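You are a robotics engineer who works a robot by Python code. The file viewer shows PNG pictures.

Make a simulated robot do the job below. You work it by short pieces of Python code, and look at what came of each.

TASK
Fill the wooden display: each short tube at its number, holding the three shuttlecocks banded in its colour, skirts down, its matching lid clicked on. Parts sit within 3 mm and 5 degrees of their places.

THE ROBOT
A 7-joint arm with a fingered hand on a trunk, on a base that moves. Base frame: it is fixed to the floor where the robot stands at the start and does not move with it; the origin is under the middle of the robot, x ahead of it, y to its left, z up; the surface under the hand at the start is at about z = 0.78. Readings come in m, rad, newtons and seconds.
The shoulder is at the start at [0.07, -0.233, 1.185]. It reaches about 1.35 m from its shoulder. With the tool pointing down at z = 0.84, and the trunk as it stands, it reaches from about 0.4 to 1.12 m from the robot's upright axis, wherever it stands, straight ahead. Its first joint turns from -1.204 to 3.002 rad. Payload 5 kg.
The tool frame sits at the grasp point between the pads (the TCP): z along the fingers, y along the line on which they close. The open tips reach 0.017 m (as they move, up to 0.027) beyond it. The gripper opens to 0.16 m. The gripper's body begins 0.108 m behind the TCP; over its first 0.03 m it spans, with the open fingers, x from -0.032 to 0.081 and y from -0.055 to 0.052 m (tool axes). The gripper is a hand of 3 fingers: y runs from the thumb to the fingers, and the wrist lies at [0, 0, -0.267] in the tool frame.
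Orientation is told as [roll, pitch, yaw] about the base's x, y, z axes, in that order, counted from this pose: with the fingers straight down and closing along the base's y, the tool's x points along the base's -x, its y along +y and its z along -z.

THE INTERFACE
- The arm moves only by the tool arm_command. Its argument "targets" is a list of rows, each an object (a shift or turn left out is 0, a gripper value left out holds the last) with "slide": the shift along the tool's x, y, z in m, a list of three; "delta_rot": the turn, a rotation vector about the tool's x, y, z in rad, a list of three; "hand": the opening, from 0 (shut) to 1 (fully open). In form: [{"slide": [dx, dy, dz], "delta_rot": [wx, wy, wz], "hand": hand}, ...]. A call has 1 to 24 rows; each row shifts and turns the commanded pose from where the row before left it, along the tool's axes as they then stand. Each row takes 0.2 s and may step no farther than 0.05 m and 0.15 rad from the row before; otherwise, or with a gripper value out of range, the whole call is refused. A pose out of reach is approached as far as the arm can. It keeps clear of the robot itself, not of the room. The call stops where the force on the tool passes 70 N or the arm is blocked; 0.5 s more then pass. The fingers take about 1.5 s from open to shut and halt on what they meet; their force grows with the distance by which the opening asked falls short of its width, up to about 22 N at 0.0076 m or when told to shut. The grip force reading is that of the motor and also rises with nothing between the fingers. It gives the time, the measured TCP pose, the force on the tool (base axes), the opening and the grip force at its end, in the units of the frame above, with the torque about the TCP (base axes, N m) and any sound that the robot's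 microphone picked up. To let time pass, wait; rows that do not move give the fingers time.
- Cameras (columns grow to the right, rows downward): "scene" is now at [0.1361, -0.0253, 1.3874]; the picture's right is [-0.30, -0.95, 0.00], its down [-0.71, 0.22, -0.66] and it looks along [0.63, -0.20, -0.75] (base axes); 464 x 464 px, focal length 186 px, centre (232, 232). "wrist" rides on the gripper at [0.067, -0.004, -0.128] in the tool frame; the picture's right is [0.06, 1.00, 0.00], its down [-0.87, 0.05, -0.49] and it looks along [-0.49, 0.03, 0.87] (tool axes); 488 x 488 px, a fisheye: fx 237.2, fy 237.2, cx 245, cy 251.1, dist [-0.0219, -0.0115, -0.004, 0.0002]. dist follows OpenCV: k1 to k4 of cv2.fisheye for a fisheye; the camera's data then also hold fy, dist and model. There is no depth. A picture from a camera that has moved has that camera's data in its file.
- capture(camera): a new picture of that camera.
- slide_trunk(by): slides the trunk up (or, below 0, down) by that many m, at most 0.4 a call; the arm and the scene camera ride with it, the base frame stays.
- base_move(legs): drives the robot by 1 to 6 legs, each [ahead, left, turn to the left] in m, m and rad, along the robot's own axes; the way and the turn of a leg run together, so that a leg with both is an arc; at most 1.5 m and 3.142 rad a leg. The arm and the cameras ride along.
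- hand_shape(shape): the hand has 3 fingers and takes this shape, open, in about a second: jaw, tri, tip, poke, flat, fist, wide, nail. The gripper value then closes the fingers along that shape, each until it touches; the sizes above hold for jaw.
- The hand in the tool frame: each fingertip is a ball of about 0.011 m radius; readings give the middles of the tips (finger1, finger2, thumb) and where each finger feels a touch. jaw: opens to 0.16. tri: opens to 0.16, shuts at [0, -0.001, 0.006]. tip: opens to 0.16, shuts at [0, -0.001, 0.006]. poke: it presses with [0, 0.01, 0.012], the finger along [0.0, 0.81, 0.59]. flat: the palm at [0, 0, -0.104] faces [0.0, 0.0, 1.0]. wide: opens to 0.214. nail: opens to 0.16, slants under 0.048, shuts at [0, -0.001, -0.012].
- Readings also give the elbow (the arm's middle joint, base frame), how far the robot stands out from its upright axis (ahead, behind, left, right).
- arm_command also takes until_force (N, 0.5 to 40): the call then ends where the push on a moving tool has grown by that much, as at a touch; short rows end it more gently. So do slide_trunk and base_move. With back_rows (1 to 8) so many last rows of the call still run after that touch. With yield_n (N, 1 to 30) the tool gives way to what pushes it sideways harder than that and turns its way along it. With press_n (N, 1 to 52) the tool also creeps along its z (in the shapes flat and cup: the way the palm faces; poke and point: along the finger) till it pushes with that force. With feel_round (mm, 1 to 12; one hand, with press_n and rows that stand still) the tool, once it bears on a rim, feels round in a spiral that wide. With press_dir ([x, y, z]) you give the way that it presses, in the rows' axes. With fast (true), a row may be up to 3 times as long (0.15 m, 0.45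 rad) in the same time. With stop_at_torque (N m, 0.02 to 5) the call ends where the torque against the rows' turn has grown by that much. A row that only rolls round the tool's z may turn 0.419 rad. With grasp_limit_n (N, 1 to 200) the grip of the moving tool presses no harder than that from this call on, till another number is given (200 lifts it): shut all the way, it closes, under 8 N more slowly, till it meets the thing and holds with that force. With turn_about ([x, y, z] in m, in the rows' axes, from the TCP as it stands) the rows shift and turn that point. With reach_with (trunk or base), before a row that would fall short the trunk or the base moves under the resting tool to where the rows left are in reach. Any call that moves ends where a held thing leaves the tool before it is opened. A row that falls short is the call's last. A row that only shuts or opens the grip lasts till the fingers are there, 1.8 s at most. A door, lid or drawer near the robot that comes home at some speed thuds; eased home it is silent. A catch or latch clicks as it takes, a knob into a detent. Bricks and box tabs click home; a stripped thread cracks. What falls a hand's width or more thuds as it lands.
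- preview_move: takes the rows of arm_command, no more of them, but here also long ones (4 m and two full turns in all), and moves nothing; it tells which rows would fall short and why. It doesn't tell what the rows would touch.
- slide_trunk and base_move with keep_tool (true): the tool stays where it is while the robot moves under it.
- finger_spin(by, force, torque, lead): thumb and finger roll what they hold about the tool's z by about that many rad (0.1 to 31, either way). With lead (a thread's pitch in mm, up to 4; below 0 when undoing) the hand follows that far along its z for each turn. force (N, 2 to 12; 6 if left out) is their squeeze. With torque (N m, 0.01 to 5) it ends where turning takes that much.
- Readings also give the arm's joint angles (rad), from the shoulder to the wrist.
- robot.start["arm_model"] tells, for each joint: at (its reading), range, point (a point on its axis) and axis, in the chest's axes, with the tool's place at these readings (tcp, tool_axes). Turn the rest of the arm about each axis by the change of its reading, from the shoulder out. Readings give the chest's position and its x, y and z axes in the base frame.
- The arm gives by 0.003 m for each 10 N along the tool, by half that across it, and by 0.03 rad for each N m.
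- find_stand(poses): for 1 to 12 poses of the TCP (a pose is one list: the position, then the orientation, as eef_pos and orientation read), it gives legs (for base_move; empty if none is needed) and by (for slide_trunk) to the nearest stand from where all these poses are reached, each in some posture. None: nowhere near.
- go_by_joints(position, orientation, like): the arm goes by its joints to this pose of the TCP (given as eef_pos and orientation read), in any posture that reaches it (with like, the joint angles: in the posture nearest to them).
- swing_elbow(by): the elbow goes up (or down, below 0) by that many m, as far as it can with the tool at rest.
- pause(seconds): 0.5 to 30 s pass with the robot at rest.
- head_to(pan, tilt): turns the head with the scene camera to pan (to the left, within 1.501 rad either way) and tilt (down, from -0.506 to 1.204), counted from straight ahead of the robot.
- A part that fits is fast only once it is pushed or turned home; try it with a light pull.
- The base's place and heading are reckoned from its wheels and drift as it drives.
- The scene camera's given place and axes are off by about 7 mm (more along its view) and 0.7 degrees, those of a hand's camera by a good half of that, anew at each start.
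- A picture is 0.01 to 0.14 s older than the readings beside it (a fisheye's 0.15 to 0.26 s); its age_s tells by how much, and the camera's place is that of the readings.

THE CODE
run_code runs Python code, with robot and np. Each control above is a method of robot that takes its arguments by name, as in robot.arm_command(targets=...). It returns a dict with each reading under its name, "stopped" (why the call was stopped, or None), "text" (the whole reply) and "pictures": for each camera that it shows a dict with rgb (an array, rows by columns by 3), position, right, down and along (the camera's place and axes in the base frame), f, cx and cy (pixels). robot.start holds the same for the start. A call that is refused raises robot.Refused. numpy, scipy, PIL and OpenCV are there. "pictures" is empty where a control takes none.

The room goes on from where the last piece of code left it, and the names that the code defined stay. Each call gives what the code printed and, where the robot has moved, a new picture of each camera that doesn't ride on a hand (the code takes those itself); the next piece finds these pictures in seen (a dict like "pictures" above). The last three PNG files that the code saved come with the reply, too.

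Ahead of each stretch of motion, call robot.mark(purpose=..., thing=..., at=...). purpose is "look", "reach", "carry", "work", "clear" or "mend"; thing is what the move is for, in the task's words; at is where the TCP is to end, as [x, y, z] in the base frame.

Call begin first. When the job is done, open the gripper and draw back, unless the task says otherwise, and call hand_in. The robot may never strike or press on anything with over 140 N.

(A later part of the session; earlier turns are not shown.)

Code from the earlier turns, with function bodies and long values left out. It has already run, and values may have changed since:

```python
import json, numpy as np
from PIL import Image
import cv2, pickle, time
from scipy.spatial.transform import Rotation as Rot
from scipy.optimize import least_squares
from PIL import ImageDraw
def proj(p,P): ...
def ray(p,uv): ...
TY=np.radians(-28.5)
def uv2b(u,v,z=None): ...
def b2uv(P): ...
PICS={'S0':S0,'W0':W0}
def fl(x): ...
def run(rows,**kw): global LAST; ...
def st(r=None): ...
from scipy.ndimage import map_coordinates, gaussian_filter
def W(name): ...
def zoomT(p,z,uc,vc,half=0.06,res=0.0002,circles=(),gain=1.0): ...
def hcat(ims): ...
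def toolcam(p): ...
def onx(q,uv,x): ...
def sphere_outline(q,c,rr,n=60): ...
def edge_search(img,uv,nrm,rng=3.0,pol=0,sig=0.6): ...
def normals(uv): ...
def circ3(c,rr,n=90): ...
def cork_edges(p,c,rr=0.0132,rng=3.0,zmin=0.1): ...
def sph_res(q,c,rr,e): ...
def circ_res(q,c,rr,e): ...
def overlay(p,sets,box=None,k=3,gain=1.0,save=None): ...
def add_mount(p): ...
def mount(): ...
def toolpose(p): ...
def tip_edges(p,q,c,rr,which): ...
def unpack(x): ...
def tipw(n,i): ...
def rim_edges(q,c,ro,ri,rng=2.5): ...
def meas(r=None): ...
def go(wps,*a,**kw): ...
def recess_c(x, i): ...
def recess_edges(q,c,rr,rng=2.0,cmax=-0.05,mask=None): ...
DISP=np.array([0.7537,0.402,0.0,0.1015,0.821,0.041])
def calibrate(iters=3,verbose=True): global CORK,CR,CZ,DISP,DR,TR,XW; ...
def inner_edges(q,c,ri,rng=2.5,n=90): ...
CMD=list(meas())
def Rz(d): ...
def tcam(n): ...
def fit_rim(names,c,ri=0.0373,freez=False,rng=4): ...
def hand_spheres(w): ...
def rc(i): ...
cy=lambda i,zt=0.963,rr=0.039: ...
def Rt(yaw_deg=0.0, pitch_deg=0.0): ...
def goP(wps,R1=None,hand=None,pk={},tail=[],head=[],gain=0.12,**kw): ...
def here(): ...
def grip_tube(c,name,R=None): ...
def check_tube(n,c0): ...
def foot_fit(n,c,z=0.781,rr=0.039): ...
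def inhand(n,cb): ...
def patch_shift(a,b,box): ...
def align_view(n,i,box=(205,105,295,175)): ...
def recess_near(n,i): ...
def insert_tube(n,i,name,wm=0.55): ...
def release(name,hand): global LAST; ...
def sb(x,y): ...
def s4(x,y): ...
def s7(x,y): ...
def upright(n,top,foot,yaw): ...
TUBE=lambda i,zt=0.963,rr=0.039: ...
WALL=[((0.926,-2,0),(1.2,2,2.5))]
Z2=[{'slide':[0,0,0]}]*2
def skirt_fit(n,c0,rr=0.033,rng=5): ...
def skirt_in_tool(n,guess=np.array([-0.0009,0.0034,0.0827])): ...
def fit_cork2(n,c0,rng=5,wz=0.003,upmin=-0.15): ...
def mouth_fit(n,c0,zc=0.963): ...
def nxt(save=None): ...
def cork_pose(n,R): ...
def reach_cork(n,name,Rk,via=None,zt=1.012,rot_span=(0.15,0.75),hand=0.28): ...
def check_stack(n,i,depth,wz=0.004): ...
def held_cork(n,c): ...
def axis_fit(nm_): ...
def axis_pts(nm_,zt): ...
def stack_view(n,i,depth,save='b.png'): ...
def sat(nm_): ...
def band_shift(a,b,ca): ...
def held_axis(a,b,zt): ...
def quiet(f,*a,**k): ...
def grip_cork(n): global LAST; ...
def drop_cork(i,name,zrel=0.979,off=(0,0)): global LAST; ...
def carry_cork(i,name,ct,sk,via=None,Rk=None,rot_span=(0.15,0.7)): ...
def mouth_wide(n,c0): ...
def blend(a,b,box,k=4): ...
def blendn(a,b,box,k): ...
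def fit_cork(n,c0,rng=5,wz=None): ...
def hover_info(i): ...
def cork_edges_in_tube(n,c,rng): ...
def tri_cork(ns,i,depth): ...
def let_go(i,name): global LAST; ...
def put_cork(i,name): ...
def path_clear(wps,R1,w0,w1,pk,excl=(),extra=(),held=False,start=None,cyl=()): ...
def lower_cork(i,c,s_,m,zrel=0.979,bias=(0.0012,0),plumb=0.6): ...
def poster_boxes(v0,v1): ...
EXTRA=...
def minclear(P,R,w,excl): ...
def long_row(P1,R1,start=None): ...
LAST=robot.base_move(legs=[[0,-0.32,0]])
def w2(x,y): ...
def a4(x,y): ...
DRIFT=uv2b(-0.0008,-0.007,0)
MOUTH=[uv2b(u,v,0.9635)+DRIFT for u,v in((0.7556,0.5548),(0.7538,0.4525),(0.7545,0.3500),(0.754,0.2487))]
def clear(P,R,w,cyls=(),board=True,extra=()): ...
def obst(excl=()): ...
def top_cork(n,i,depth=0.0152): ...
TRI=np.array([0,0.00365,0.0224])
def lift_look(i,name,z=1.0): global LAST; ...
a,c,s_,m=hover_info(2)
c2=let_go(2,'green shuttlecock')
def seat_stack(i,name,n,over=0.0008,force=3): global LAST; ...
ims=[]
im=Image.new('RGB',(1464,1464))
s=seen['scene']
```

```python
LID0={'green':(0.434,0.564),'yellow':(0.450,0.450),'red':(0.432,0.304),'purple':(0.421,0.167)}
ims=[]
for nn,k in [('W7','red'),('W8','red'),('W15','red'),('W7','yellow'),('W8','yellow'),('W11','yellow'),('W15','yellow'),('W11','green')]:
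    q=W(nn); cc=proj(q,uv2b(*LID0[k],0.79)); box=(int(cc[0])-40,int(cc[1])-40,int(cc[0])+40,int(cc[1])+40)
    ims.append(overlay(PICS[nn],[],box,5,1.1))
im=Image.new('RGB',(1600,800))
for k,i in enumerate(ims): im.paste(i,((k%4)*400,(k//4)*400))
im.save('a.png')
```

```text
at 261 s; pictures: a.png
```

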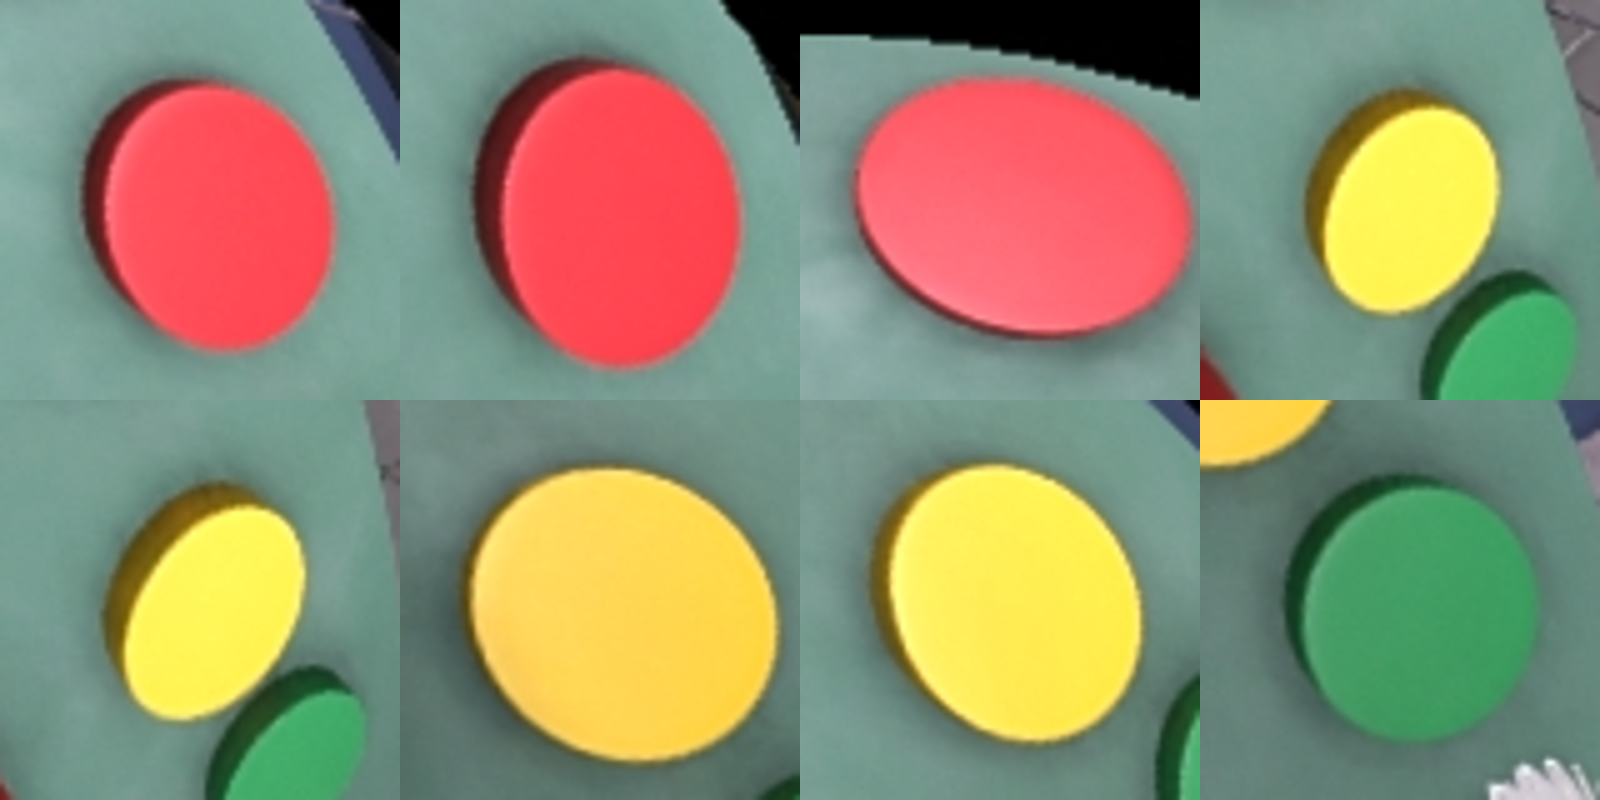

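```python
from scipy.spatial import ConvexHull
def lid_sil(q,c,Rr,H,Rm=np.eye(3),n=360,fil=0.0012):
    """outline (pixels, dense) of a lid with bottom centre c"""
    t=np.linspace(0,2*np.pi,n,endpoint=False); cs=np.stack([np.cos(t),np.sin(t),0*t],1); pts=[]
    for r_,z_ in [(Rr,0),(Rr,H-fil),(Rr-0.29*fil,H-0.29*fil),(Rr-fil,H)]:
        pts.append(c+(cs*r_+[0,0,z_])@Rm.T)
    X=np.concatenate(pts); d=X-q['position']; a=c-q['position']; a/=np.linalg.norm(a); e1=np.cross(a,[0.3,0.5,0.1]); e1/=np.linalg.norm(e1); e2=np.cross(a,e1)
    g=np.stack([d@e1,d@e2],1)/(d@a)[:,None]; hv=ConvexHull(g).vertices
    return proj(q,X[hv])
def resample(p,n):
    p=np.r_[p,p[:1]]; s=np.r_[0,np.cumsum(np.linalg.norm(np.diff(p,axis=0),axis=1))]; t=np.linspace(0,s[-1],n,endpoint=False)
    return np.stack([np.interp(t,s,p[:,0]),np.interp(t,s,p[:,1])],1)
def poly_res(poly,e):
    A=poly; B=np.roll(poly,-1,0); D=B-A; L2=(D**2).sum(1)+1e-12
    t=np.clip(((e[:,None]-A)*D).sum(-1)/L2,0,1); Q=A+t[...,None]*D; dd=np.linalg.norm(e[:,None]-Q,axis=-1); k=dd.argmin(1); i=np.arange(len(e))
    c=poly.mean(0); return dd[i,k]*np.sign(np.linalg.norm(e-c,axis=1)-np.linalg.norm(Q[i,k]-c,axis=1))
CH={'red':[1,-1,0],'yellow':[0.7,0.3,-1],'green':[-0.75,1,-0.25],'purple':[0.3,-1,0.7]}
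def lid_img(q,k):
    rgb=q['rgb'].astype(float); return ((rgb@np.array(CH[k],float))/(rgb.sum(-1)+40)*300)[...,None]
def lid_edges(n,k,c,Rr,H,rng,Rm=np.eye(3),N=120):
    q=W(n); uv=resample(lid_sil(q,c,Rr,H,Rm),N); nr=normals(uv); e,m=edge_search(lid_img(q,k),uv,nr,rng,pol=-1)
    out=map_coordinates(q['rgb'].astype(float).max(-1),(e+3*nr).T[::-1],order=1)
    return e[(m>0.3*np.median(m))&(out>20)]
obs=[('W7','red'),('W8','red'),('W15','red'),('W7','yellow'),('W8','yellow'),('W11','yellow'),('W15','yellow'),('W11','green'),('W15','green')]
x=np.r_[0.0415,0.013,np.concatenate([uv2b(*LID0[k],0)[:2] for _,k in obs])]
for it in range(4):
    E=[lid_edges(nn,k,np.r_[x[2+2*j:4+2*j],0.781],x[0],x[1],6 if it<2 else 2) for j,(nn,k) in enumerate(obs)]
    Q=[W(nn) for nn,_ in obs]
    s_=least_squares(lambda y:np.concatenate([poly_res(lid_sil(Q[j],np.r_[y[2+2*j:4+2*j],0.781],y[0],y[1],n=120),E[j]) for j in range(len(obs))]),x,loss='soft_l1',f_scale=0.3,diff_step=1e-4,max_nfev=8); x=s_.x
    print(x[:2],np.median(np.abs(s_.fun)))
for j,o in enumerate(obs): print(o,b2uv(np.r_[x[2+2*j:4+2*j],0.781]),len(E[j]))
```

```text
[0.0421 0.019 ] 0.39860897117193417
[0.0435 0.0139] 0.3134116177737094
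[0.0435 0.0139] 0.3013521320218089
[0.0435 0.0139] 0.3003650023934453
('W7', 'red') [0.429  0.3099 0.781 ] 120
('W8', 'red') [0.4278 0.3106 0.781 ] 120
('W15', 'red') [0.4275 0.3085 0.781 ] 120
('W7', 'yellow') [0.4483 0.4547 0.781 ] 120
('W8', 'yellow') [0.4468 0.4564 0.781 ] 120
('W11', 'yellow') [0.4461 0.4552 0.781 ] 120
('W15', 'yellow') [0.4458 0.4537 0.781 ] 120
('W11', 'green') [0.4308 0.5688 0.781 ] 120
('W15', 'green') [0.4305 0.5662 0.781 ] 120
at 261 s; pictures: none, as the robot has not moved
```

```python
LR,LH=0.043,0.0135
LID={'red':uv2b(0.428,0.3097,0.781)+DRIFT,'yellow':uv2b(0.4465,0.455,0.781)+DRIFT,'green':uv2b(0.4306,0.5675,0.781)+DRIFT,'purple':uv2b(0.417,0.172,0.781)+DRIFT}
MU={0:(0.7566,0.548),1:(0.7565,0.4467),2:(0.7552,0.3443),3:(0.7535,0.2446)}
def lid_in_tool(w=None):
    # centre of the lid circle in the tool frame (x,y) for a three-point grip
    yf=np.sqrt((LR+0.0098)**2-0.015**2); yt=LR+0.0118
    w=yf+yt-0.0095-0.012; return w,(w/2+0.0095)-yf
w_l,y_l=lid_in_tool(); print(w_l,y_l)
for yaw,p in [(30,0),(32,3),(34,5),(35,5),(36,6),(38,7),(40,8),(42,10)]:
    R=Rt(yaw,p); res=[]
    for w in (w_l,w_l+0.008):
        P=uv2b(*MU[2],0.966)-R@[0,y_l,0.0057]
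        cy=[(*b2uv(uv2b(*MU[1],0)-DRIFT)[:2],0.966,0.039),(*b2uv(uv2b(*MU[3],0)-DRIFT)[:2],0.968,LR)]
        res.append(clear(P,R,w,cy,True,WALL))
    print(yaw,p,res)
Rk=Rt(36,6); g=b2uv(np.r_[LID['red'][:2],0.793]-Rk@[0,y_l,0.0057]); h=here(); print(g)
pk=dict(blend=[0.03,0.06],rot_span=(0.2,0.8),vend=0.012,hand_from=0.2)
wp=[(h[0]-0.03,h[1],1.012),(g[0]+0.02,g[1],0.96),(g[0],g[1],0.85)]
rows=path_clear(wp,Rk,0.045,0.11,pk,[],EXTRA)
print(robot.preview_move(targets=rows+[{'slide':fl(Rk.T@[0,0,-0.05])}])['text'])
```

```text
0.08392449999753085 0.000837750001234587
30 0 [array([  2. ,   4.5,   1.4, 113.6]), array([ -0. ,   2.7,   1. , 113.6])]
32 3 [array([  3.7,   6. ,   2.2, 117.7]), array([  1.5,   4.3,   1.7, 117.7])]
34 5 [array([  5.2,   7.5,   1.9, 117.9]), array([  3.1,   6.1,   1.5, 117.5])]
35 5 [array([  5.7,   8.4,   0.8, 116.8]), array([  3.8,   7. ,   0.4, 116.4])]
36 6 [array([  6.5,   9.2,   0.7, 116.7]), array([  4.7,   7.9,   0.2, 116.2])]
38 7 [array([  7.9,  10.8,  -0.5, 115.5]), array([  6.3,   9.8,  -1.1, 114.9])]
40 8 [array([  9.5,  12.4,  -1.8, 114.2]), array([  8. ,  11.5,  -2.3, 113.7])]
42 10 [array([ 11.2,  14. ,  -2.2, 113.8]), array([  9.8,  13.2,  -2.7, 113.3])]
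[0.4272 0.3017 0.7987]
12 [(24.8, 2), (28.4, 2), (46.3, 3), (73.7, 3), (106.4, 3), (141.3, 3), (177.0, 3), (206.8, 3), (221.8, 3), (227.1, 3), (230.2, 3), (232.2, 3)]
every row is in reach
fingertips at the last pose, as now bent (base frame): [[0.5, 0.092, 0.789], [0.53, 0.096, 0.792], [0.523, 0.028, 0.793]]
at 261 s; pictures: scene
```

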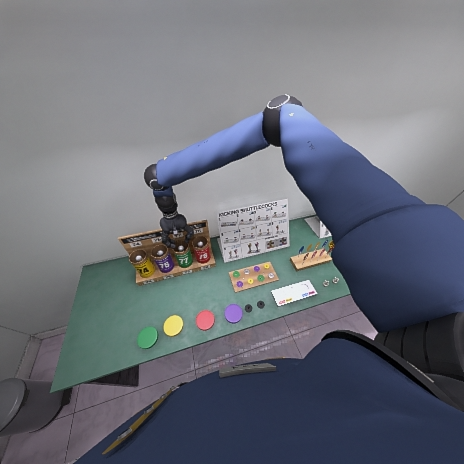

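```python
def board_ortho(nn,ub,v0,v1,z0,z1,res=0.0004):
    q=W(nn); vs=np.arange(v1,v0,-res); zs=np.arange(z1,z0,-res); V,Z=np.meshgrid(vs,zs); c,s=np.cos(TY),np.sin(TY)
    P=np.stack([ub*c-V*s,ub*s+V*c,Z],-1); uv=proj(q,P).astype(np.float32)
    return cv2.remap(q['rgb'],uv[...,0],uv[...,1],cv2.INTER_CUBIC)
pairs=['W85','W86','W90','W111','W99','W106','W93']
for nn in pairs: print(nn,b2uv(W(nn)['position']))
im=Image.fromarray(np.concatenate([np.clip(board_ortho(nn,0.81,0.17,0.63,0.94,1.07)*1.5,0,255).astype(np.uint8) for nn in ['W85','W90','W111','W93']],0)); im.save('a.png')
```

```text
W85 [0.6877 0.5337 1.128 ]
W86 [0.6814 0.4312 1.115 ]
W90 [0.6869 0.4349 1.1224]
W111 [0.6872 0.3331 1.1256]
W99 [0.6836 0.3346 1.1921]
W106 [0.6839 0.3326 1.1913]
W93 [0.6853 0.2299 1.1275]
at 261 s; pictures: a.png
```

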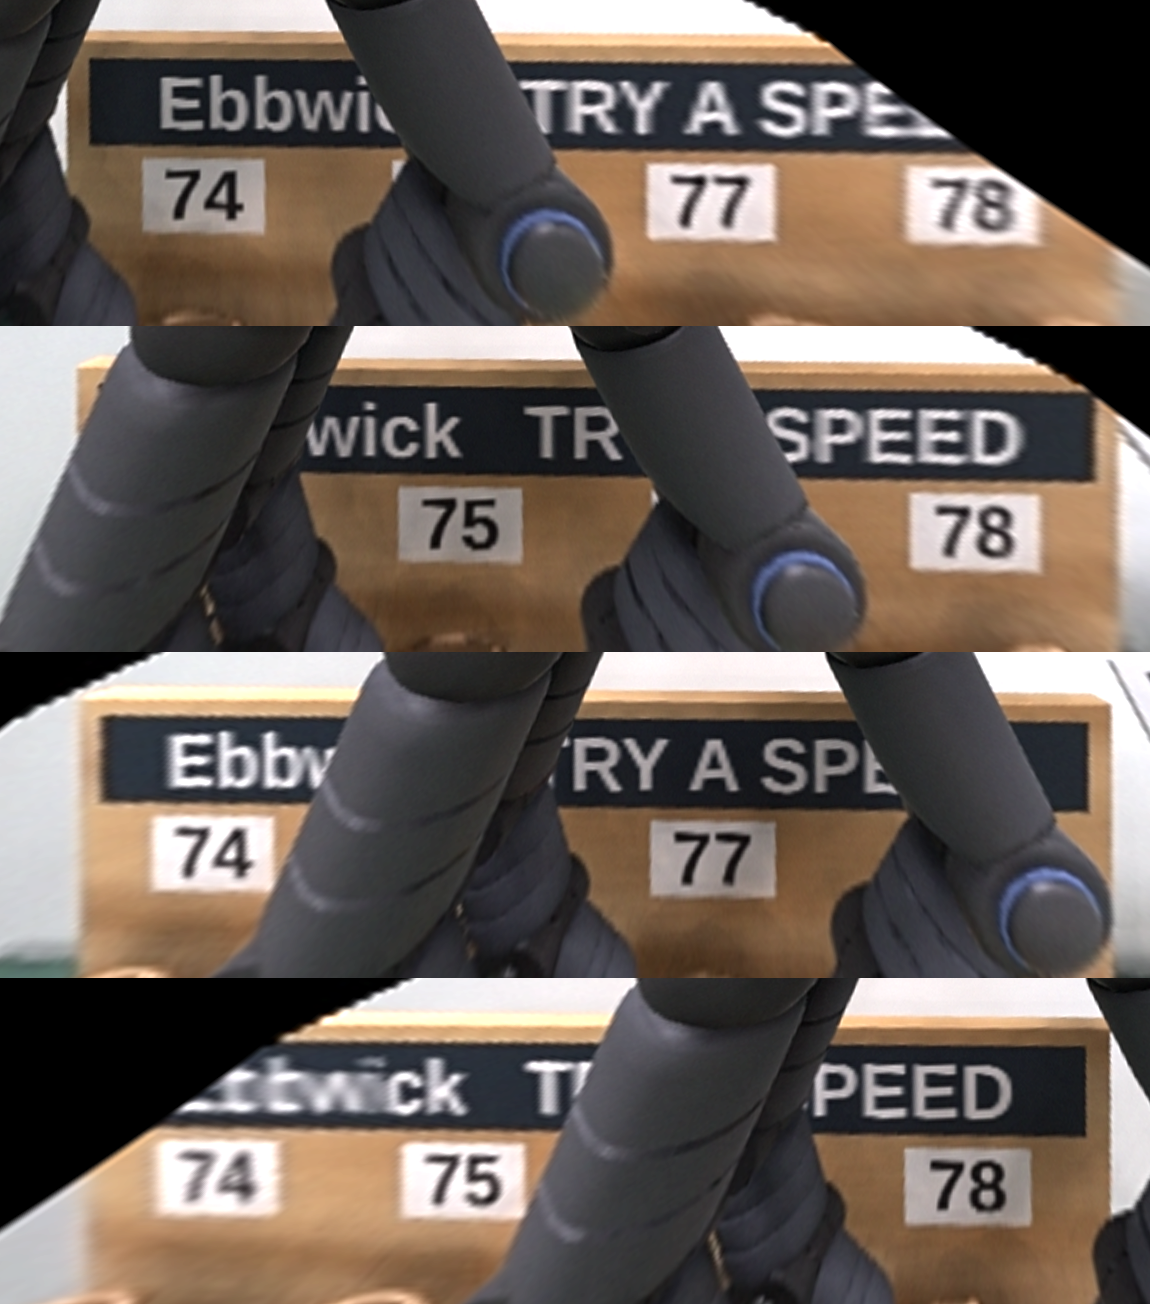

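```python
RL=Rt(35,8); LT=np.array([0,0.0012,0.0057])
Rk=RL; g=b2uv(np.r_[LID['red'][:2],0.793]-Rk@LT); h=here(); print(g)
pk=dict(blend=[0.03,0.06],rot_span=(0.25,0.85),vend=0.012,hand_from=0.15)
wp=[(h[0]-0.03,h[1],1.012),(g[0]+0.02,g[1],0.96),(g[0],g[1],0.835)]
rows=path_clear(wp,Rk,0.045,0.11,pk,[],EXTRA)
robot.mark(purpose='reach',thing='red lid',at=fl(uv2b(*g)))
r=go(wp,Rk,hand=0.66,pk=pk,tail=Z2[:1])
time.sleep(0.5); n=nxt()
def lid_fit(n,k,c0,free=2,Rr=None,H=None,Rm0=np.eye(3),rng=8,mask=True):
    """bottom centre (and tilt, if free=5) of a lid in wrist picture n"""
    Rr=Rr or LR; H=H or LH; q=W(n); x=np.r_[c0,0,0].astype(float)
    RM=lambda y:Rot.from_rotvec([y[3],y[4],0]).as_matrix()@Rm0
    full=lambda y:np.r_[y,x[len(y):]]
    for it in range(4):
        e=lid_edges(n,k,x[:3],Rr,H,rng if it<2 else 2.5,RM(x),N=160)
        if mask: e=e[~on_hand(n,e)]
        s_=least_squares(lambda y:poly_res(lid_sil(q,full(y)[:3],Rr,H,RM(full(y)),n=180),e),x[:free],loss='soft_l1',f_scale=0.3,x_scale=np.array([1,1,1,20,20])[:free]*1e-3,diff_step=None,max_nfev=12); x=full(s_.x)
    return x[:3],RM(x),e,np.median(np.abs(s_.fun))
def on_hand(n,e,grow=0.0025):
    p=PICS[n]; tips=np.array(p['tips']); w=(tips[0,1]+tips[1,1])/2-tips[2,1]-0.0215; S=hand_spheres(w)[:63]; tc=tcam(n)
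    d=ray(tc,e); v=S[:,:3]-tc['position']; dist=np.linalg.norm(v[None]-(d@v.T)[...,None]*d[:,None],axis=-1)
    return (dist<S[:,3]+grow).any(1)
c,Rm,e,res=lid_fit(n,'red',LID['red'],free=3,rng=10); print(b2uv(c),len(e),res)
overlay(PICS[n],[(e,(0,255,0)),(resample(lid_sil(W(n),c,LR,LH),80),(0,0,255))],(110,100,390,330),4,1.1,'a.png')
```

```text
[0.4272 0.3013 0.7986]
12 [(24.9, 2), (28.3, 2), (48.9, 1), (81.2, 3), (115.8, 3), (152.5, 3), (189.5, 3), (217.4, 3), (225.7, 3), (230.3, 3), (233.2, 3), (235.0, 3)]
t=263.7 rows 12 at [0.4257 0.301  0.8317] err [-1.5 -0.3 -3.3] [-0.15  0.11  0.25] F [0.1, -0.9, -0.1] w 0.1029 gf 0.1
[0.4293 0.3043 0.7833] 160 0.10714407437549164
at 264 s; pictures: scene, a.png
```

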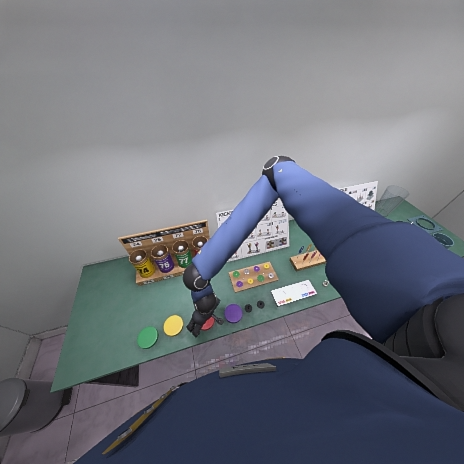

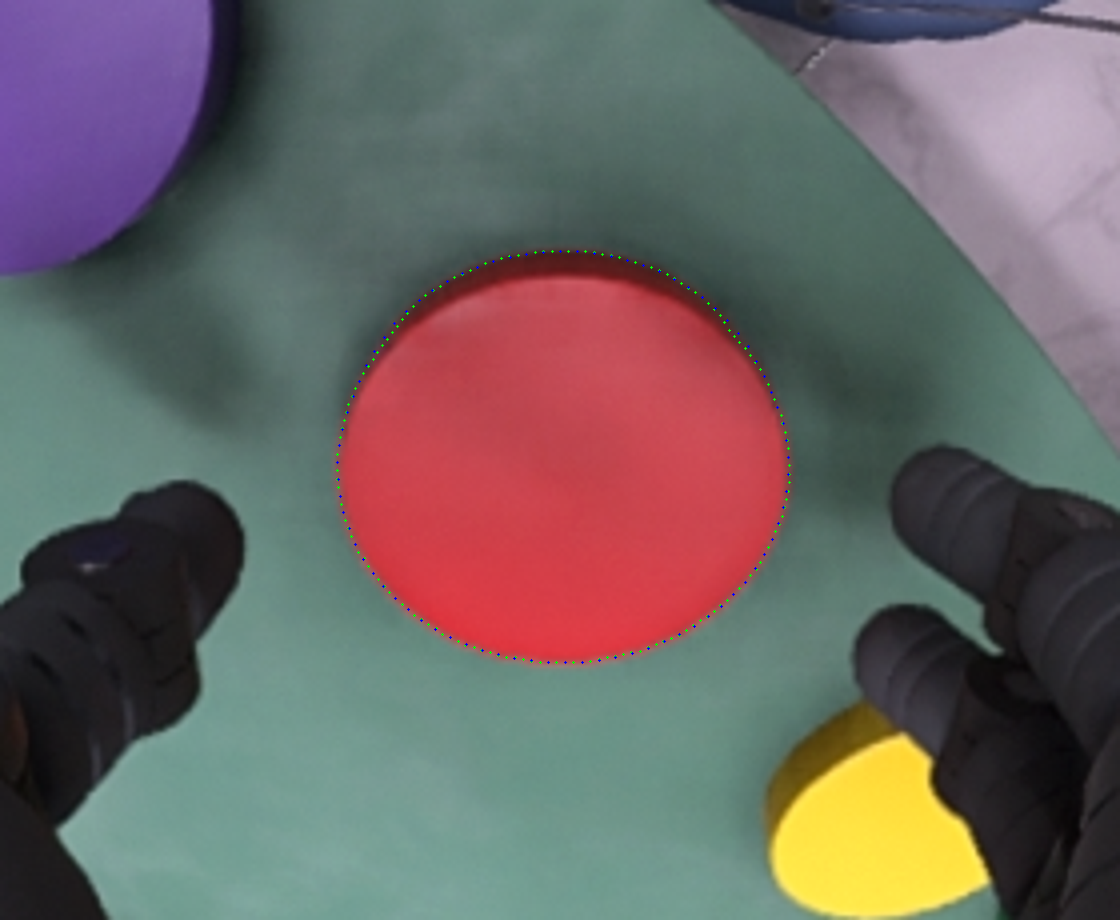

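```python
q=W(n)
s_=least_squares(lambda y:poly_res(lid_sil(q,np.r_[y[:2],0.781],y[2],y[3],n=180),e),np.r_[c[:2],LR,LH],loss='soft_l1',f_scale=0.3,x_scale=1e-3); print(b2uv(np.r_[s_.x[:2],0]),s_.x[2:],np.median(np.abs(s_.fun)))
P,R=toolpose(PICS[n]); cc=np.r_[0.5*(s_.x[:2]+c[:2]),0.793]
T=CMD[0]+(cc-Rk@LT-P); print(b2uv(T),b2uv(P),b2uv(CMD[0]))
r=goP([T+[0,0,0.02],T+[0,0,0.005]],Rk,hand=0.62,pk=dict(vmax=0.012,vstart=0.008,vend=0.005,blend=0.01),gain=0)
n2=nxt()
dn=fl(CMD[1].T@[0,0,-0.0012])
LAST=robot.arm_command(targets=[{'slide':dn}]*9,until_force=2.5); st(); print(LAST['fingertips'])
time.sleep(0.4); n3=nxt()
c3,Rm,e3,res=lid_fit(n3,'red',c,free=3,rng=6); P3,R3=toolpose(PICS[n3]); print(b2uv(c3),len(e3),res,'in tool',R3.T@(c3+[0,0,0.012]-P3)*1000)
overlay(PICS[n3],[(e3,(0,255,0))],(110,100,390,330),4,1.1,'a.png')
```

```text
[0.4302 0.3051 0.    ] [0.0435 0.0138] 0.11402970943187074
[0.4311 0.3035 0.8015] [0.4257 0.301  0.8317] [0.4271 0.3012 0.8346]
t=264.9 rows 4 at [0.4308 0.3023 0.8054] err [-0.3 -1.2 -1.1] [-0.1   0.19  0.19] F [0.2, -0.6, 0.7] w 0.0976 gf 0.1
t=266.5 uvz [0.4304 0.3034 0.8017] rpy [ 0.04 -7.83 35.19] F [0.0, 0.7, 1.2] w 0.0975 gf 0.1 stopped stopped in row 6: the force on the tool changed by as much as was asked; the commanded pose now lies on the row's line, as far along as the tool got
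    touch: [[0.0211, 0.0624, 0.0198], -, -] | joints allow a turn about the tool's z of: [2.094, -4.189] | stopped in row 6: the force on the tool changed by as much as was asked; the commanded pose now lies on the row's line, as far along as the tool got
[[0.0149, 0.0602, 0.0065], [-0.015, 0.059, 0.0069], [-0.0004, -0.0614, 0.0054]]
[0.4292 0.3042 0.783 ] 160 0.11776395278273688 in tool [1.5232 1.298  6.567 ]
at 267 s; pictures: scene, a.png
```

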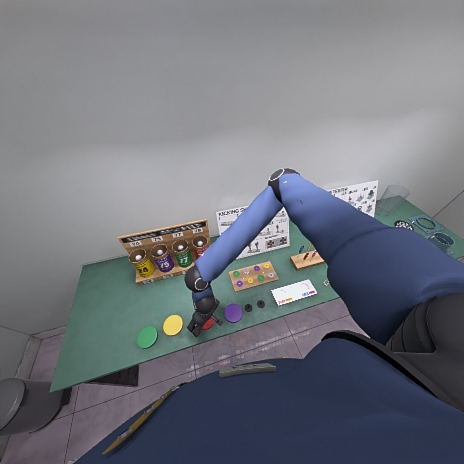

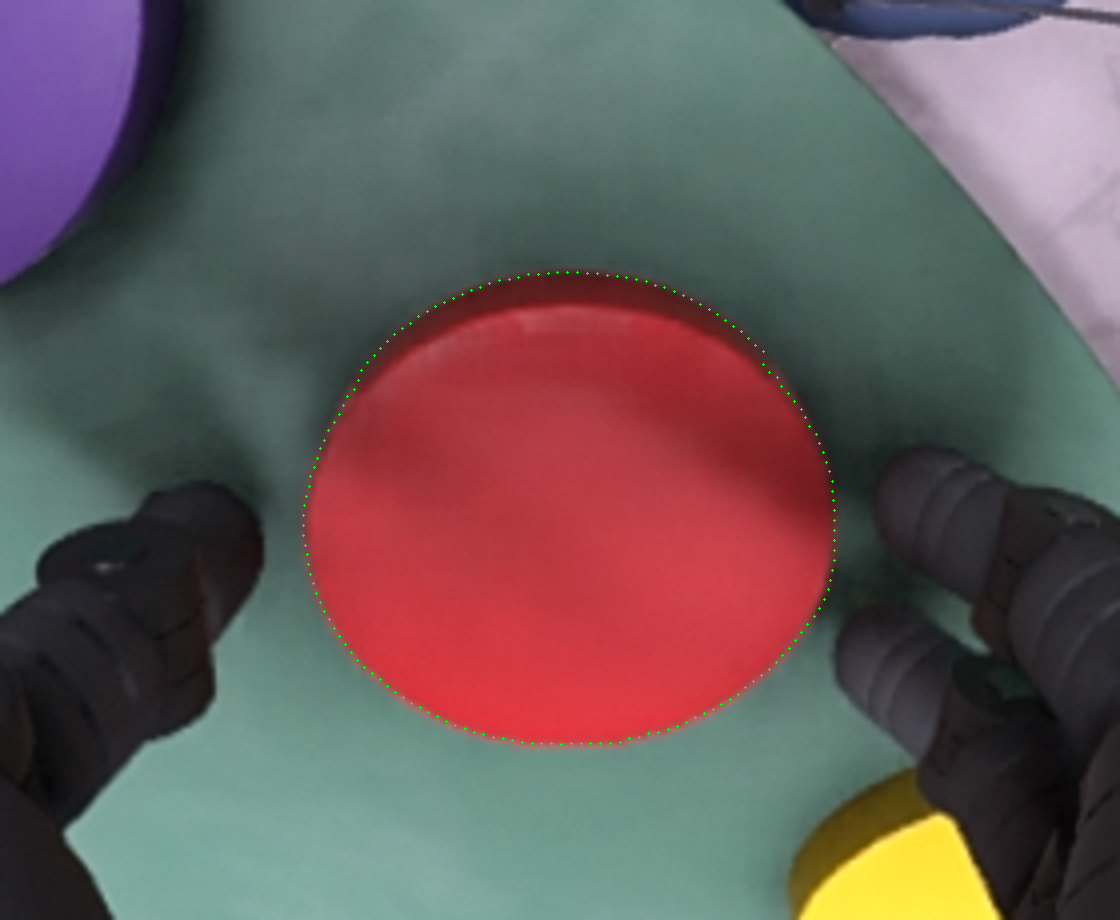

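```python
def after_stop():
    Pm,Rm=meas(); CMD[0]=np.r_[CMD[0][:2],Pm[2]]
after_stop()
d=CMD[1]@np.array([0.0013,0,0]); d[2]=0.0002
LAST=robot.arm_command(targets=[{'slide':fl(CMD[1].T@d),'hand':0.57},{'hand':0.0}],grasp_limit_n=14); CMD[0]=CMD[0]+d; st(); print(LAST['fingertips'])
time.sleep(0.4); n4=nxt()
c4,Rm4,e4,res=lid_fit(n4,'red',c3,free=3,rng=5); P4,R4=toolpose(PICS[n4]); print(b2uv(c4),len(e4),res,'in tool',R4.T@(c4+[0,0,0.012]-P4)*1000)
c5,Rm5,e5,res=lid_fit(n4,'red',c3,free=5,rng=5); print(b2uv(c5),np.degrees(Rot.from_matrix(Rm5).as_rotvec()),res)
c5,Rm5,e5,res=lid_fit(n3,'red',c3,free=5,rng=5); print(b2uv(c5),np.degrees(Rot.from_matrix(Rm5).as_rotvec()),res)
overlay(PICS[n4],[(e4,(0,255,0))],(110,100,390,330),4,1.1,'a.png')
```

```text
t=267.8 uvz [0.4301 0.3028 0.801 ] rpy [-0.21 -7.8  35.2 ] F [-0.6, -0.4, 0.6] w 0.0778 gf 14.3 stopped None
    touch: [[0.0137, 0.044, 0.0071], [-0.0128, 0.044, 0.0071], [0.0001, -0.04, 0.0057]] | joints allow a turn about the tool's z of: [2.094, -4.189]
[[0.0153, 0.0523, 0.006], [-0.0157, 0.0508, 0.006], [-0.0004, -0.049, 0.0049]]
[0.4286 0.3056 0.782 ] 126 0.10215476606287652 in tool [0.5397 3.163  6.9883]
[0.4288 0.3057 0.7817] [ 0.2096 -0.4771  0.    ] 0.10976888279714708
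[0.4291 0.3041 0.7831] [-0.0214  0.1451  0.    ] 0.11021626699043253
at 268 s; pictures: scene, a.png
```

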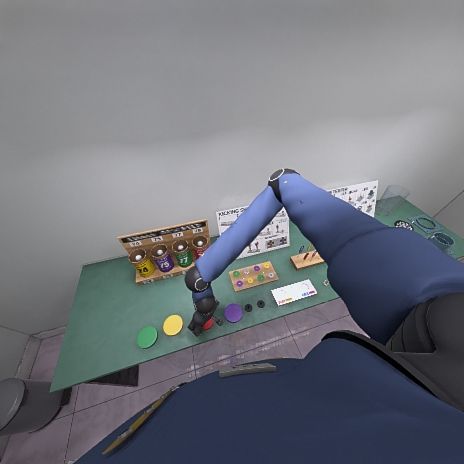

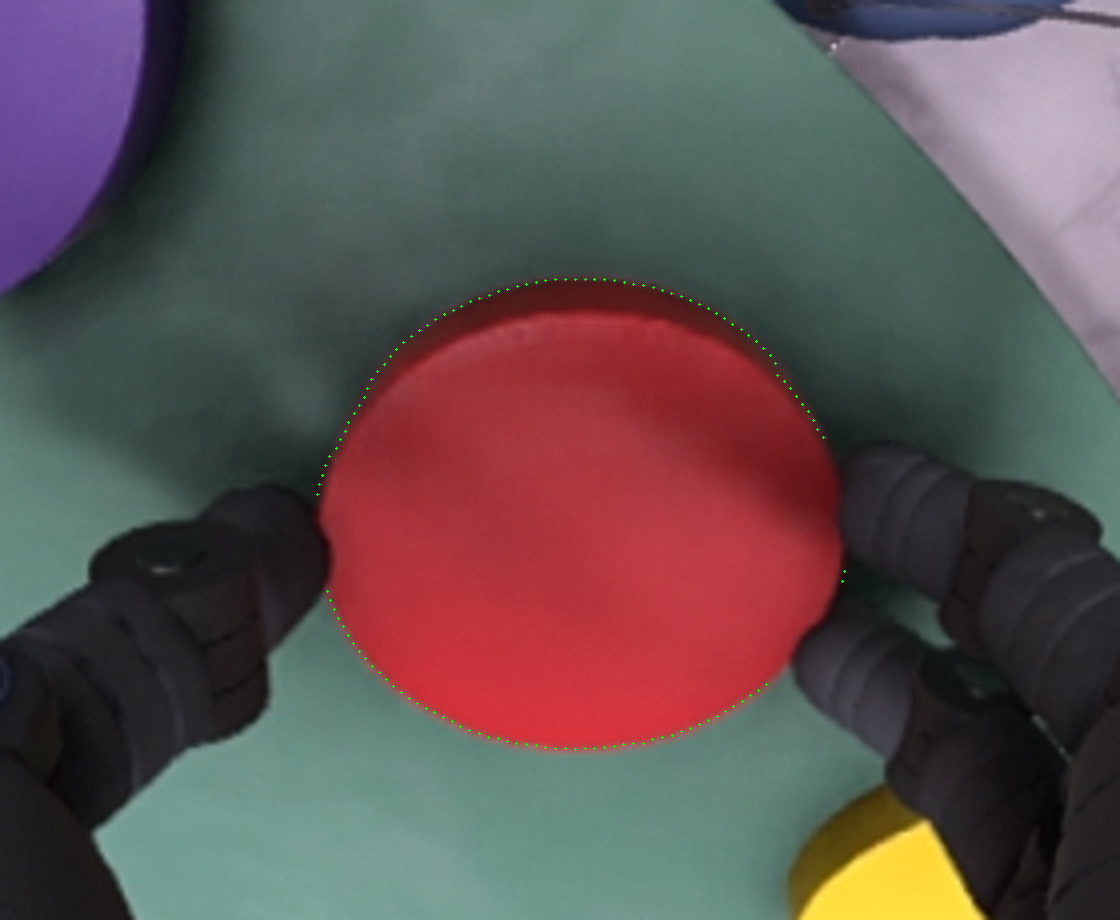

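```python
LTc=R4.T@(c4-P4)   # lid bottom centre in the tool frame
def carry_lid(k,i,LTc,zl=1.0,Rk=None,rot_span=(0.2,0.7)):
    Rk=RL if Rk is None else Rk
    hu=b2uv(uv2b(*MU[i],zl)-Rk@LTc); h=here(); d=(hu-h)[:2]; d/=np.linalg.norm(d)
    wp=[(h[0],h[1],0.90),(hu[0]-0.16*d[0],hu[1]-0.16*d[1],hu[2]+0.022),(hu[0],hu[1],hu[2]+0.016),tuple(hu)]
    pk=dict(blend=[0.06,0.08,0.016],vend=0.006,vstart=0.012,rot_span=rot_span)
    rows=path_clear(wp,Rk,0.08,0.08,pk,[],EXTRA)
    P,R=CMD; mn=1
    for row in rows:
        P=P+R@np.array(row['slide']); R=R@Rot.from_rotvec(row['delta_rot']).as_matrix(); s=b2uv(P+R@LTc)
        for j in range(4): mn=min(mn,max(np.hypot(s[0]-MU[j][0],s[1]-MU[j][1])-0.086,s[2]-0.968))
    print('lid clearance',mn); assert mn>0.02
    robot.mark(purpose='carry',thing=k+' lid',at=fl(uv2b(*MU[i],0.955)-Rk@LTc))
    return go(wp,Rk,pk=pk,tail=Z2,gain=0.05)
r=carry_lid('red',3,LTc)
time.sleep(0.3); n=nxt()
Image.fromarray(PICS[n]['rgb']).resize((976,976),Image.LANCZOS).save('b.png')
P,R=toolpose(PICS[n]); q=W(n)
overlay(PICS[n],[(resample(lid_sil(q,P+R@LTc,LR,LH),80),(0,0,255)),(proj(q,circ3(uv2b(*MU[3],0.965),0.0382)),(0,255,0))],(150,110,350,310),5,1.2,'a.png')
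```

```text
15 [(233.9, 3), (233.9, 3), (232.2, 3), (217.1, 3), (190.1, 3), (159.4, 3), (127.9, 3), (99.1, 3), (74.5, 3), (59.1, 3), (52.5, 4), (29.3, 4), (15.1, 4), (9.4, 4), (8.0, 4)]
lid clearance 0.031999999999999806
t=271.3 rows 15 at [0.7533 0.2407 1.021 ] err [-1.6 -1.   2. ] [-0.17  0.15  0.27] F [0.4, -0.3, 0.5] w 0.0778 gf 14.0
    mean force: [0.14, 0.36, -0.09] | touch: [[0.0141, 0.0431, 0.0065], [-0.0124, 0.0438, 0.0067], [0.0, -0.0402, 0.006]]
at 271 s; pictures: scene, b.png, a.png
```

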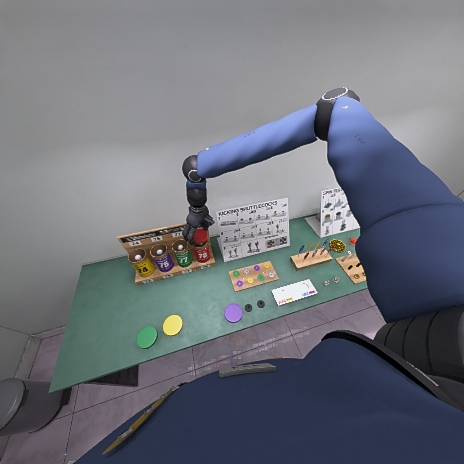

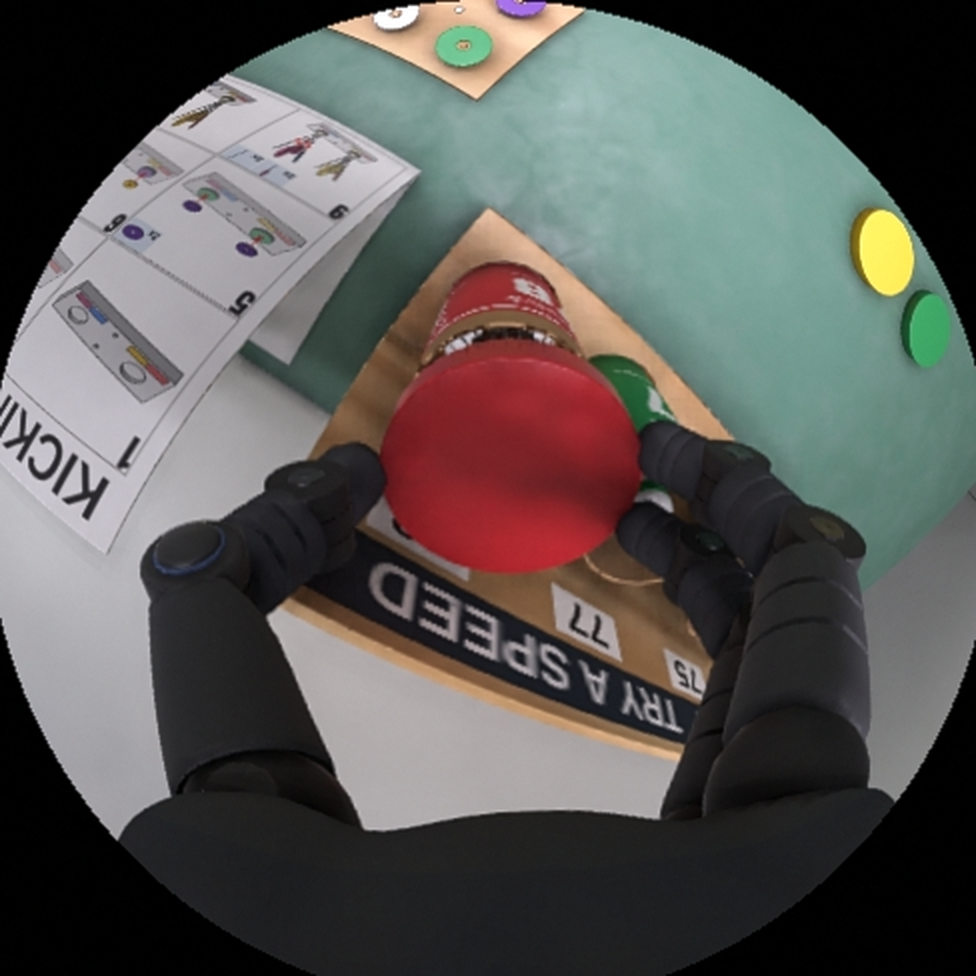

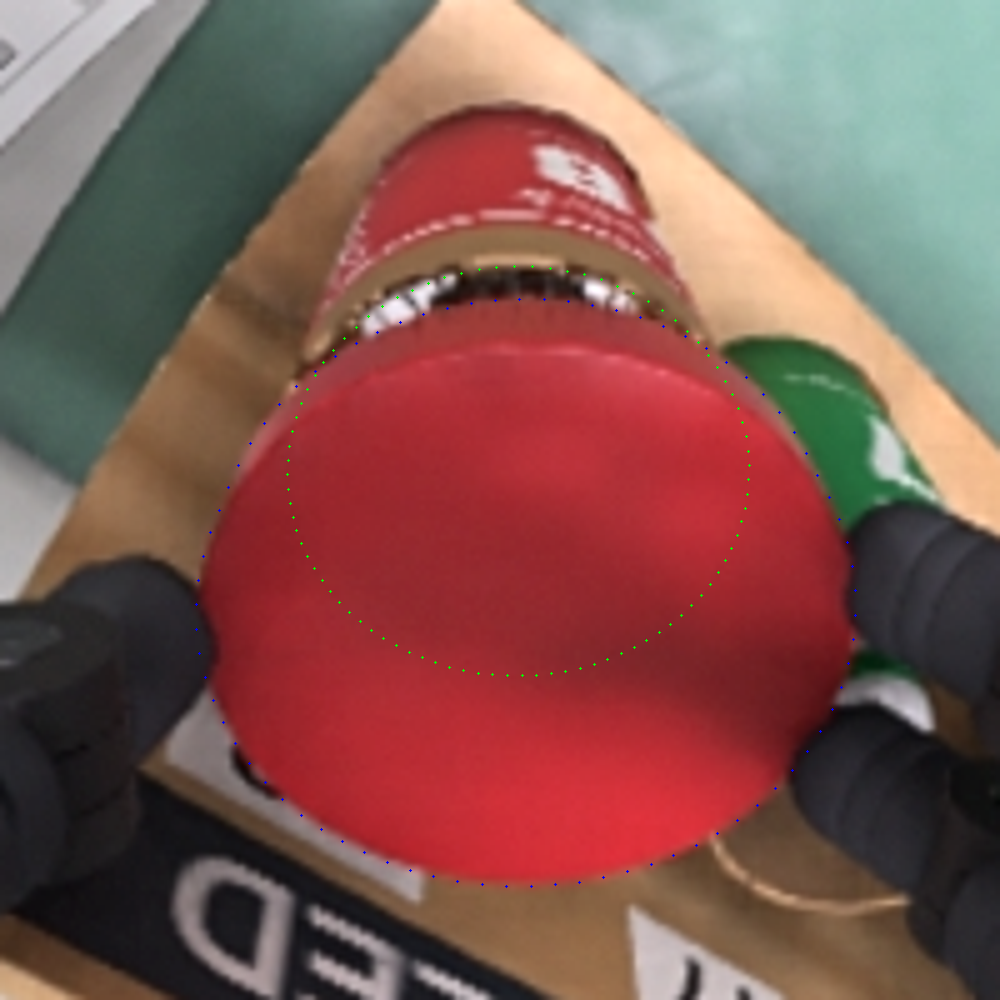

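```python
def rim_front(n,c0,lidpoly,zc=0.965):
    q=W(n); xx=np.r_[c0[:2],zc]; rgb=q['rgb'].astype(float)
    for it in range(3):
        t=np.linspace(0,2*np.pi,240,endpoint=False); uv=proj(q,circ3(xx,0.0382,240)); nr=normals(uv); s=np.arange(-3,3.01,0.1); Pp=uv[:,None]+s[None,:,None]*nr[:,None]
        img=rgb[...,0]*1.5-rgb[...,2]*0.9
        f_=lambda o:map_coordinates(img,[Pp[...,1]+o*nr[:,1:2],Pp[...,0]+o*nr[:,0:1]],order=3,mode='nearest')
        m=f_(0)-np.maximum(f_(-2.0),f_(2.0))*0.5-0.25*(f_(-2.0)+f_(2.0)); k=m.argmax(1); mm=m.max(1); e=(uv+s[k][:,None]*nr)
        e=e[(mm>6)&(k>0)&(k<len(s)-1)&(poly_res(lidpoly,e)>2.0)]
        s_=least_squares(lambda x:circ_res(q,np.r_[x,zc],0.0382,e),xx[:2],loss='soft_l1',f_scale=0.3,x_scale=1e-3); xx[:2]=s_.x
    return xx,e,np.median(np.abs(s_.fun))
def side_pts(q,c,z,rr=0.039):
    d=q['position'][:2]-c[:2]; D=np.linalg.norm(d); a0=np.arctan2(d[1],d[0]); da=np.arccos(rr/D)
    return [np.stack([np.full_like(z,c[0]+rr*np.cos(a0+sg*da)),np.full_like(z,c[1]+rr*np.sin(a0+sg*da)),z],1) for sg in(1,-1)]
c_l,Rm_l,e_l,res=lid_fit(n,'red',P+R@LTc,free=5,rng=2.5); print('lid in tool',R.T@(c_l-P)*1000,LTc*1000,np.degrees(Rot.from_matrix(Rm_l).as_rotvec()),res,len(e_l))
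lp=lid_sil(q,P+R@LTc,LR,LH)
m,em,res=rim_front(n,uv2b(*MU[3],0.965),lp); print(b2uv(m),len(em),res,'lid-mouth',b2uv(P+R@LTc-m)*1000)
S=side_pts(q,m,np.linspace(0.81,0.963,30))
overlay(PICS[n],[(em,(0,255,0)),(proj(q,S[0]),(0,255,255)),(proj(q,S[1]),(0,255,255)),(proj(q,circ3(np.r_[m[:2],0.803],0.039)),(255,255,0))],(195,120,315,200),12,1.3,'a.png')
print(DISP if 'DISP' in globals() else None)
```

```text
lid in tool [ 2.4161  3.5382 20.0297] [ 2.168   3.207  18.8772] [ 0.4366 -1.1705  0.    ] 0.3945914869408683 122
[0.754  0.2421 0.965 ] 46 0.4275437168750806 lid-mouth [-2.1421  1.416  36.9757]
[ 0.7551  0.4021 -0.0074  0.1017  0.8208  0.041 ]
at 271 s; pictures: a.png
```

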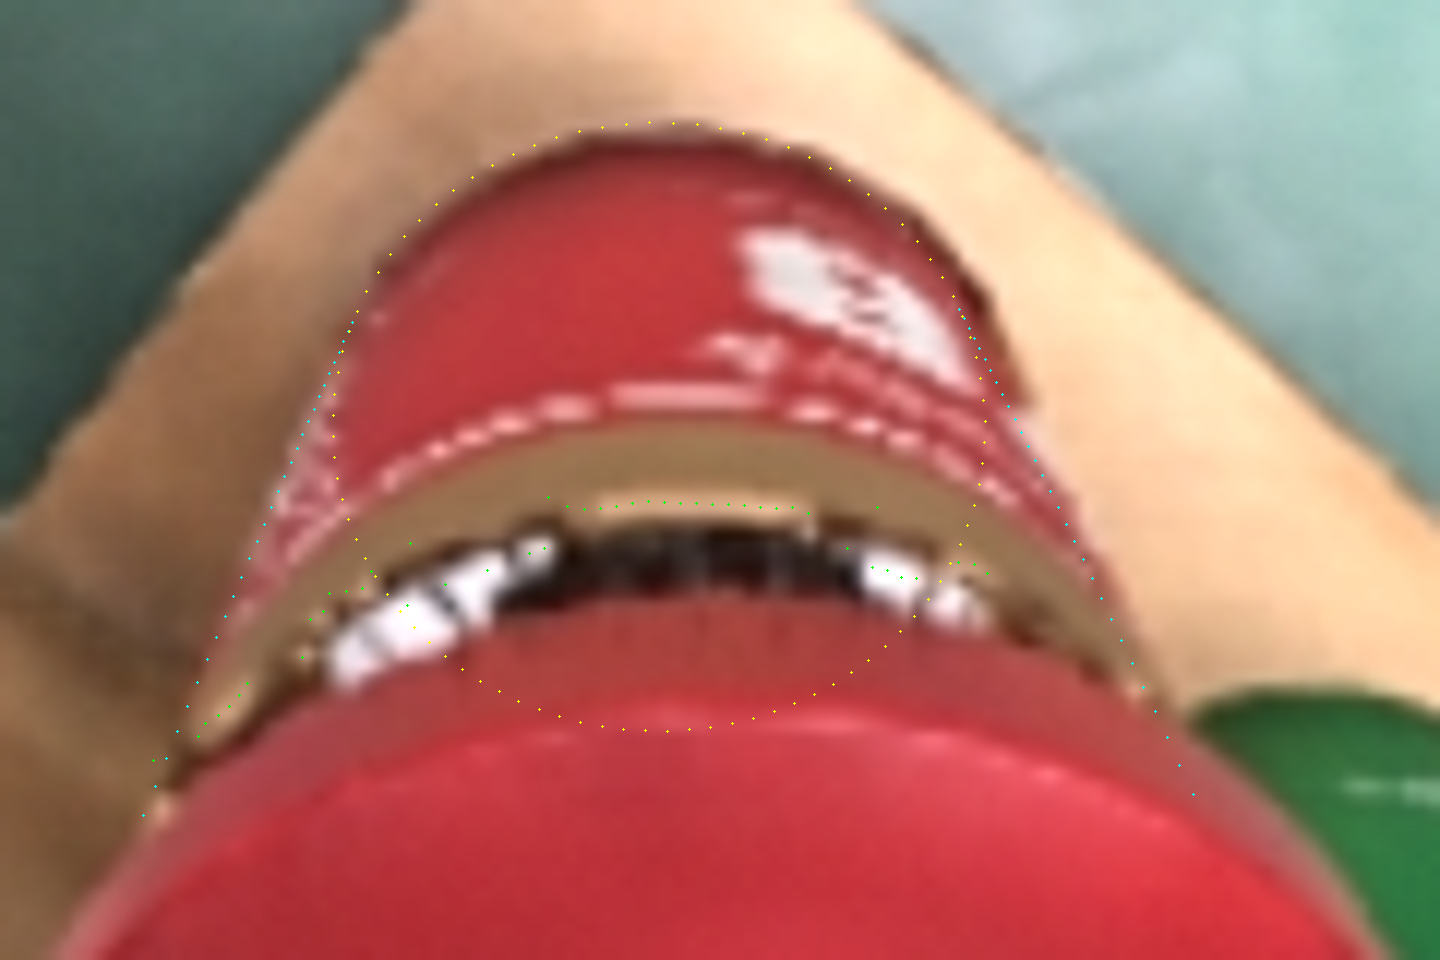

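```python
NAME={0:'yellow',1:'purple',2:'green',3:'red'}
def band_edges(n,k,c,zb,lidpoly=None,rng=2.5,amax=58):
    q=W(n); d=q['position'][:2]-c[:2]; a0=np.arctan2(d[1],d[0]); t=a0+np.radians(np.linspace(-amax,amax,60))
    X=np.stack([c[0]+0.039*np.cos(t),c[1]+0.039*np.sin(t),np.full_like(t,zb)],1); uv=proj(q,X)
    tg=np.gradient(uv,axis=0); nr=np.stack([tg[:,1],-tg[:,0]],1); nr/=np.linalg.norm(nr,axis=1,keepdims=True)
    dn=proj(q,X-[0,0,0.003])-uv; nr*=np.sign((dn*nr).sum(1))[:,None]
    e,m=edge_search(lid_img(q,k),uv,nr,rng,pol=+1,sig=0.5)
    ok=m>0.4*np.median(m)
    if lidpoly is not None: ok&=poly_res(lidpoly,e)>2.0
    return e[ok]
ZB={}
for nn,i in [('W91',3),('W93',3),('W95',3),('W111',2),('W109',2),('W99',2),('W90',1),('W88',1),('W85',0),('W84',0)]:
    sc,mm=mouth_wide(nn,MOUTH[i]); q=W(nn); y=np.r_[mm[:2],mm[2]-0.02]
    for it in range(3):
        e=band_edges(nn,NAME[i],mm,y[2],rng=3 if it==0 else 1.5)
        s_=least_squares(lambda z:circ_res(q,np.r_[mm[:2],z],0.039,e),[y[2]],loss='soft_l1',f_scale=0.3,x_scale=1e-3); y[2]=s_.x[0]
    s2=least_squares(lambda x:circ_res(q,np.r_[x,y[2]],0.039,e),mm[:2],loss='soft_l1',f_scale=0.3,x_scale=1e-3)
    print(nn,i,'band below rim %.1f'%((mm[2]-y[2])*1000),len(e),'res %.2f'%np.median(np.abs(s_.fun)),'free xy',np.round(b2uv(np.r_[s2.x-mm[:2],0])[:2]*1000,2))
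    ZB.setdefault(i,[]).append(mm[2]-y[2])
```

```text
W91 3 band below rim 29.3 45 res 0.20 free xy [ 0.03 -0.15]
W93 3 band below rim 29.3 46 res 0.31 free xy [ 0.17 -0.57]
W95 3 band below rim 29.7 44 res 0.21 free xy [ 0.07 -0.23]
W111 2 band below rim 26.1 44 res 0.87 free xy [ 0.32 -0.64]
W109 2 band below rim 28.1 45 res 0.41 free xy [ 0.24 -0.48]
W99 2 band below rim 21.3 46 res 0.40 free xy [ 0.12 -0.41]
W90 1 band below rim 16.1 41 res 0.17 free xy [-0.    0.12]
W88 1 band below rim 16.4 47 res 0.20 free xy [-0.07  0.34]
W85 0 band below rim 20.0 45 res 0.31 free xy [ 0.23 -0.47]
W84 0 band below rim 20.0 45 res 0.31 free xy [ 0.21 -0.44]
at 271 s; pictures: none, as the robot has not moved
```

```python
def unwrap(nn,mm,z0=-0.06,z1=0.008,amax=70):
    q=W(nn); d=q['position'][:2]-mm[:2]; a0=np.arctan2(d[1],d[0]); t=a0+np.radians(np.linspace(amax,-amax,420)); zs=np.arange(z1,z0,-0.00025)
    Tt,Z=np.meshgrid(t,zs); X=np.stack([mm[0]+0.039*np.cos(Tt),mm[1]+0.039*np.sin(Tt),mm[2]+Z],-1); uv=proj(q,X).astype(np.float32)
    im=Image.fromarray(np.clip(cv2.remap(q['rgb'],uv[...,0],uv[...,1],cv2.INTER_CUBIC)*1.3,0,255).astype(np.uint8)); d_=ImageDraw.Draw(im)
    for z in (0,-0.01,-0.02,-0.03): d_.line([0,(z1-z)/0.00025,25,(z1-z)/0.00025],fill=(0,255,255))
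    return im
ims=[]
for nn,i in [('W91',3),('W95',3),('W111',2),('W99',2),('W90',1),('W88',1),('W85',0)]:
    sc,mm=mouth_wide(nn,MOUTH[i]); ims.append(unwrap(nn,mm))
ims.append(unwrap(n,m))
im=Image.new('RGB',(1680,560))
for k,i in enumerate(ims): im.paste(i,((k%4)*420,(k//4)*280))
im.save('a.png')
```

```text
at 271 s; pictures: a.png
```

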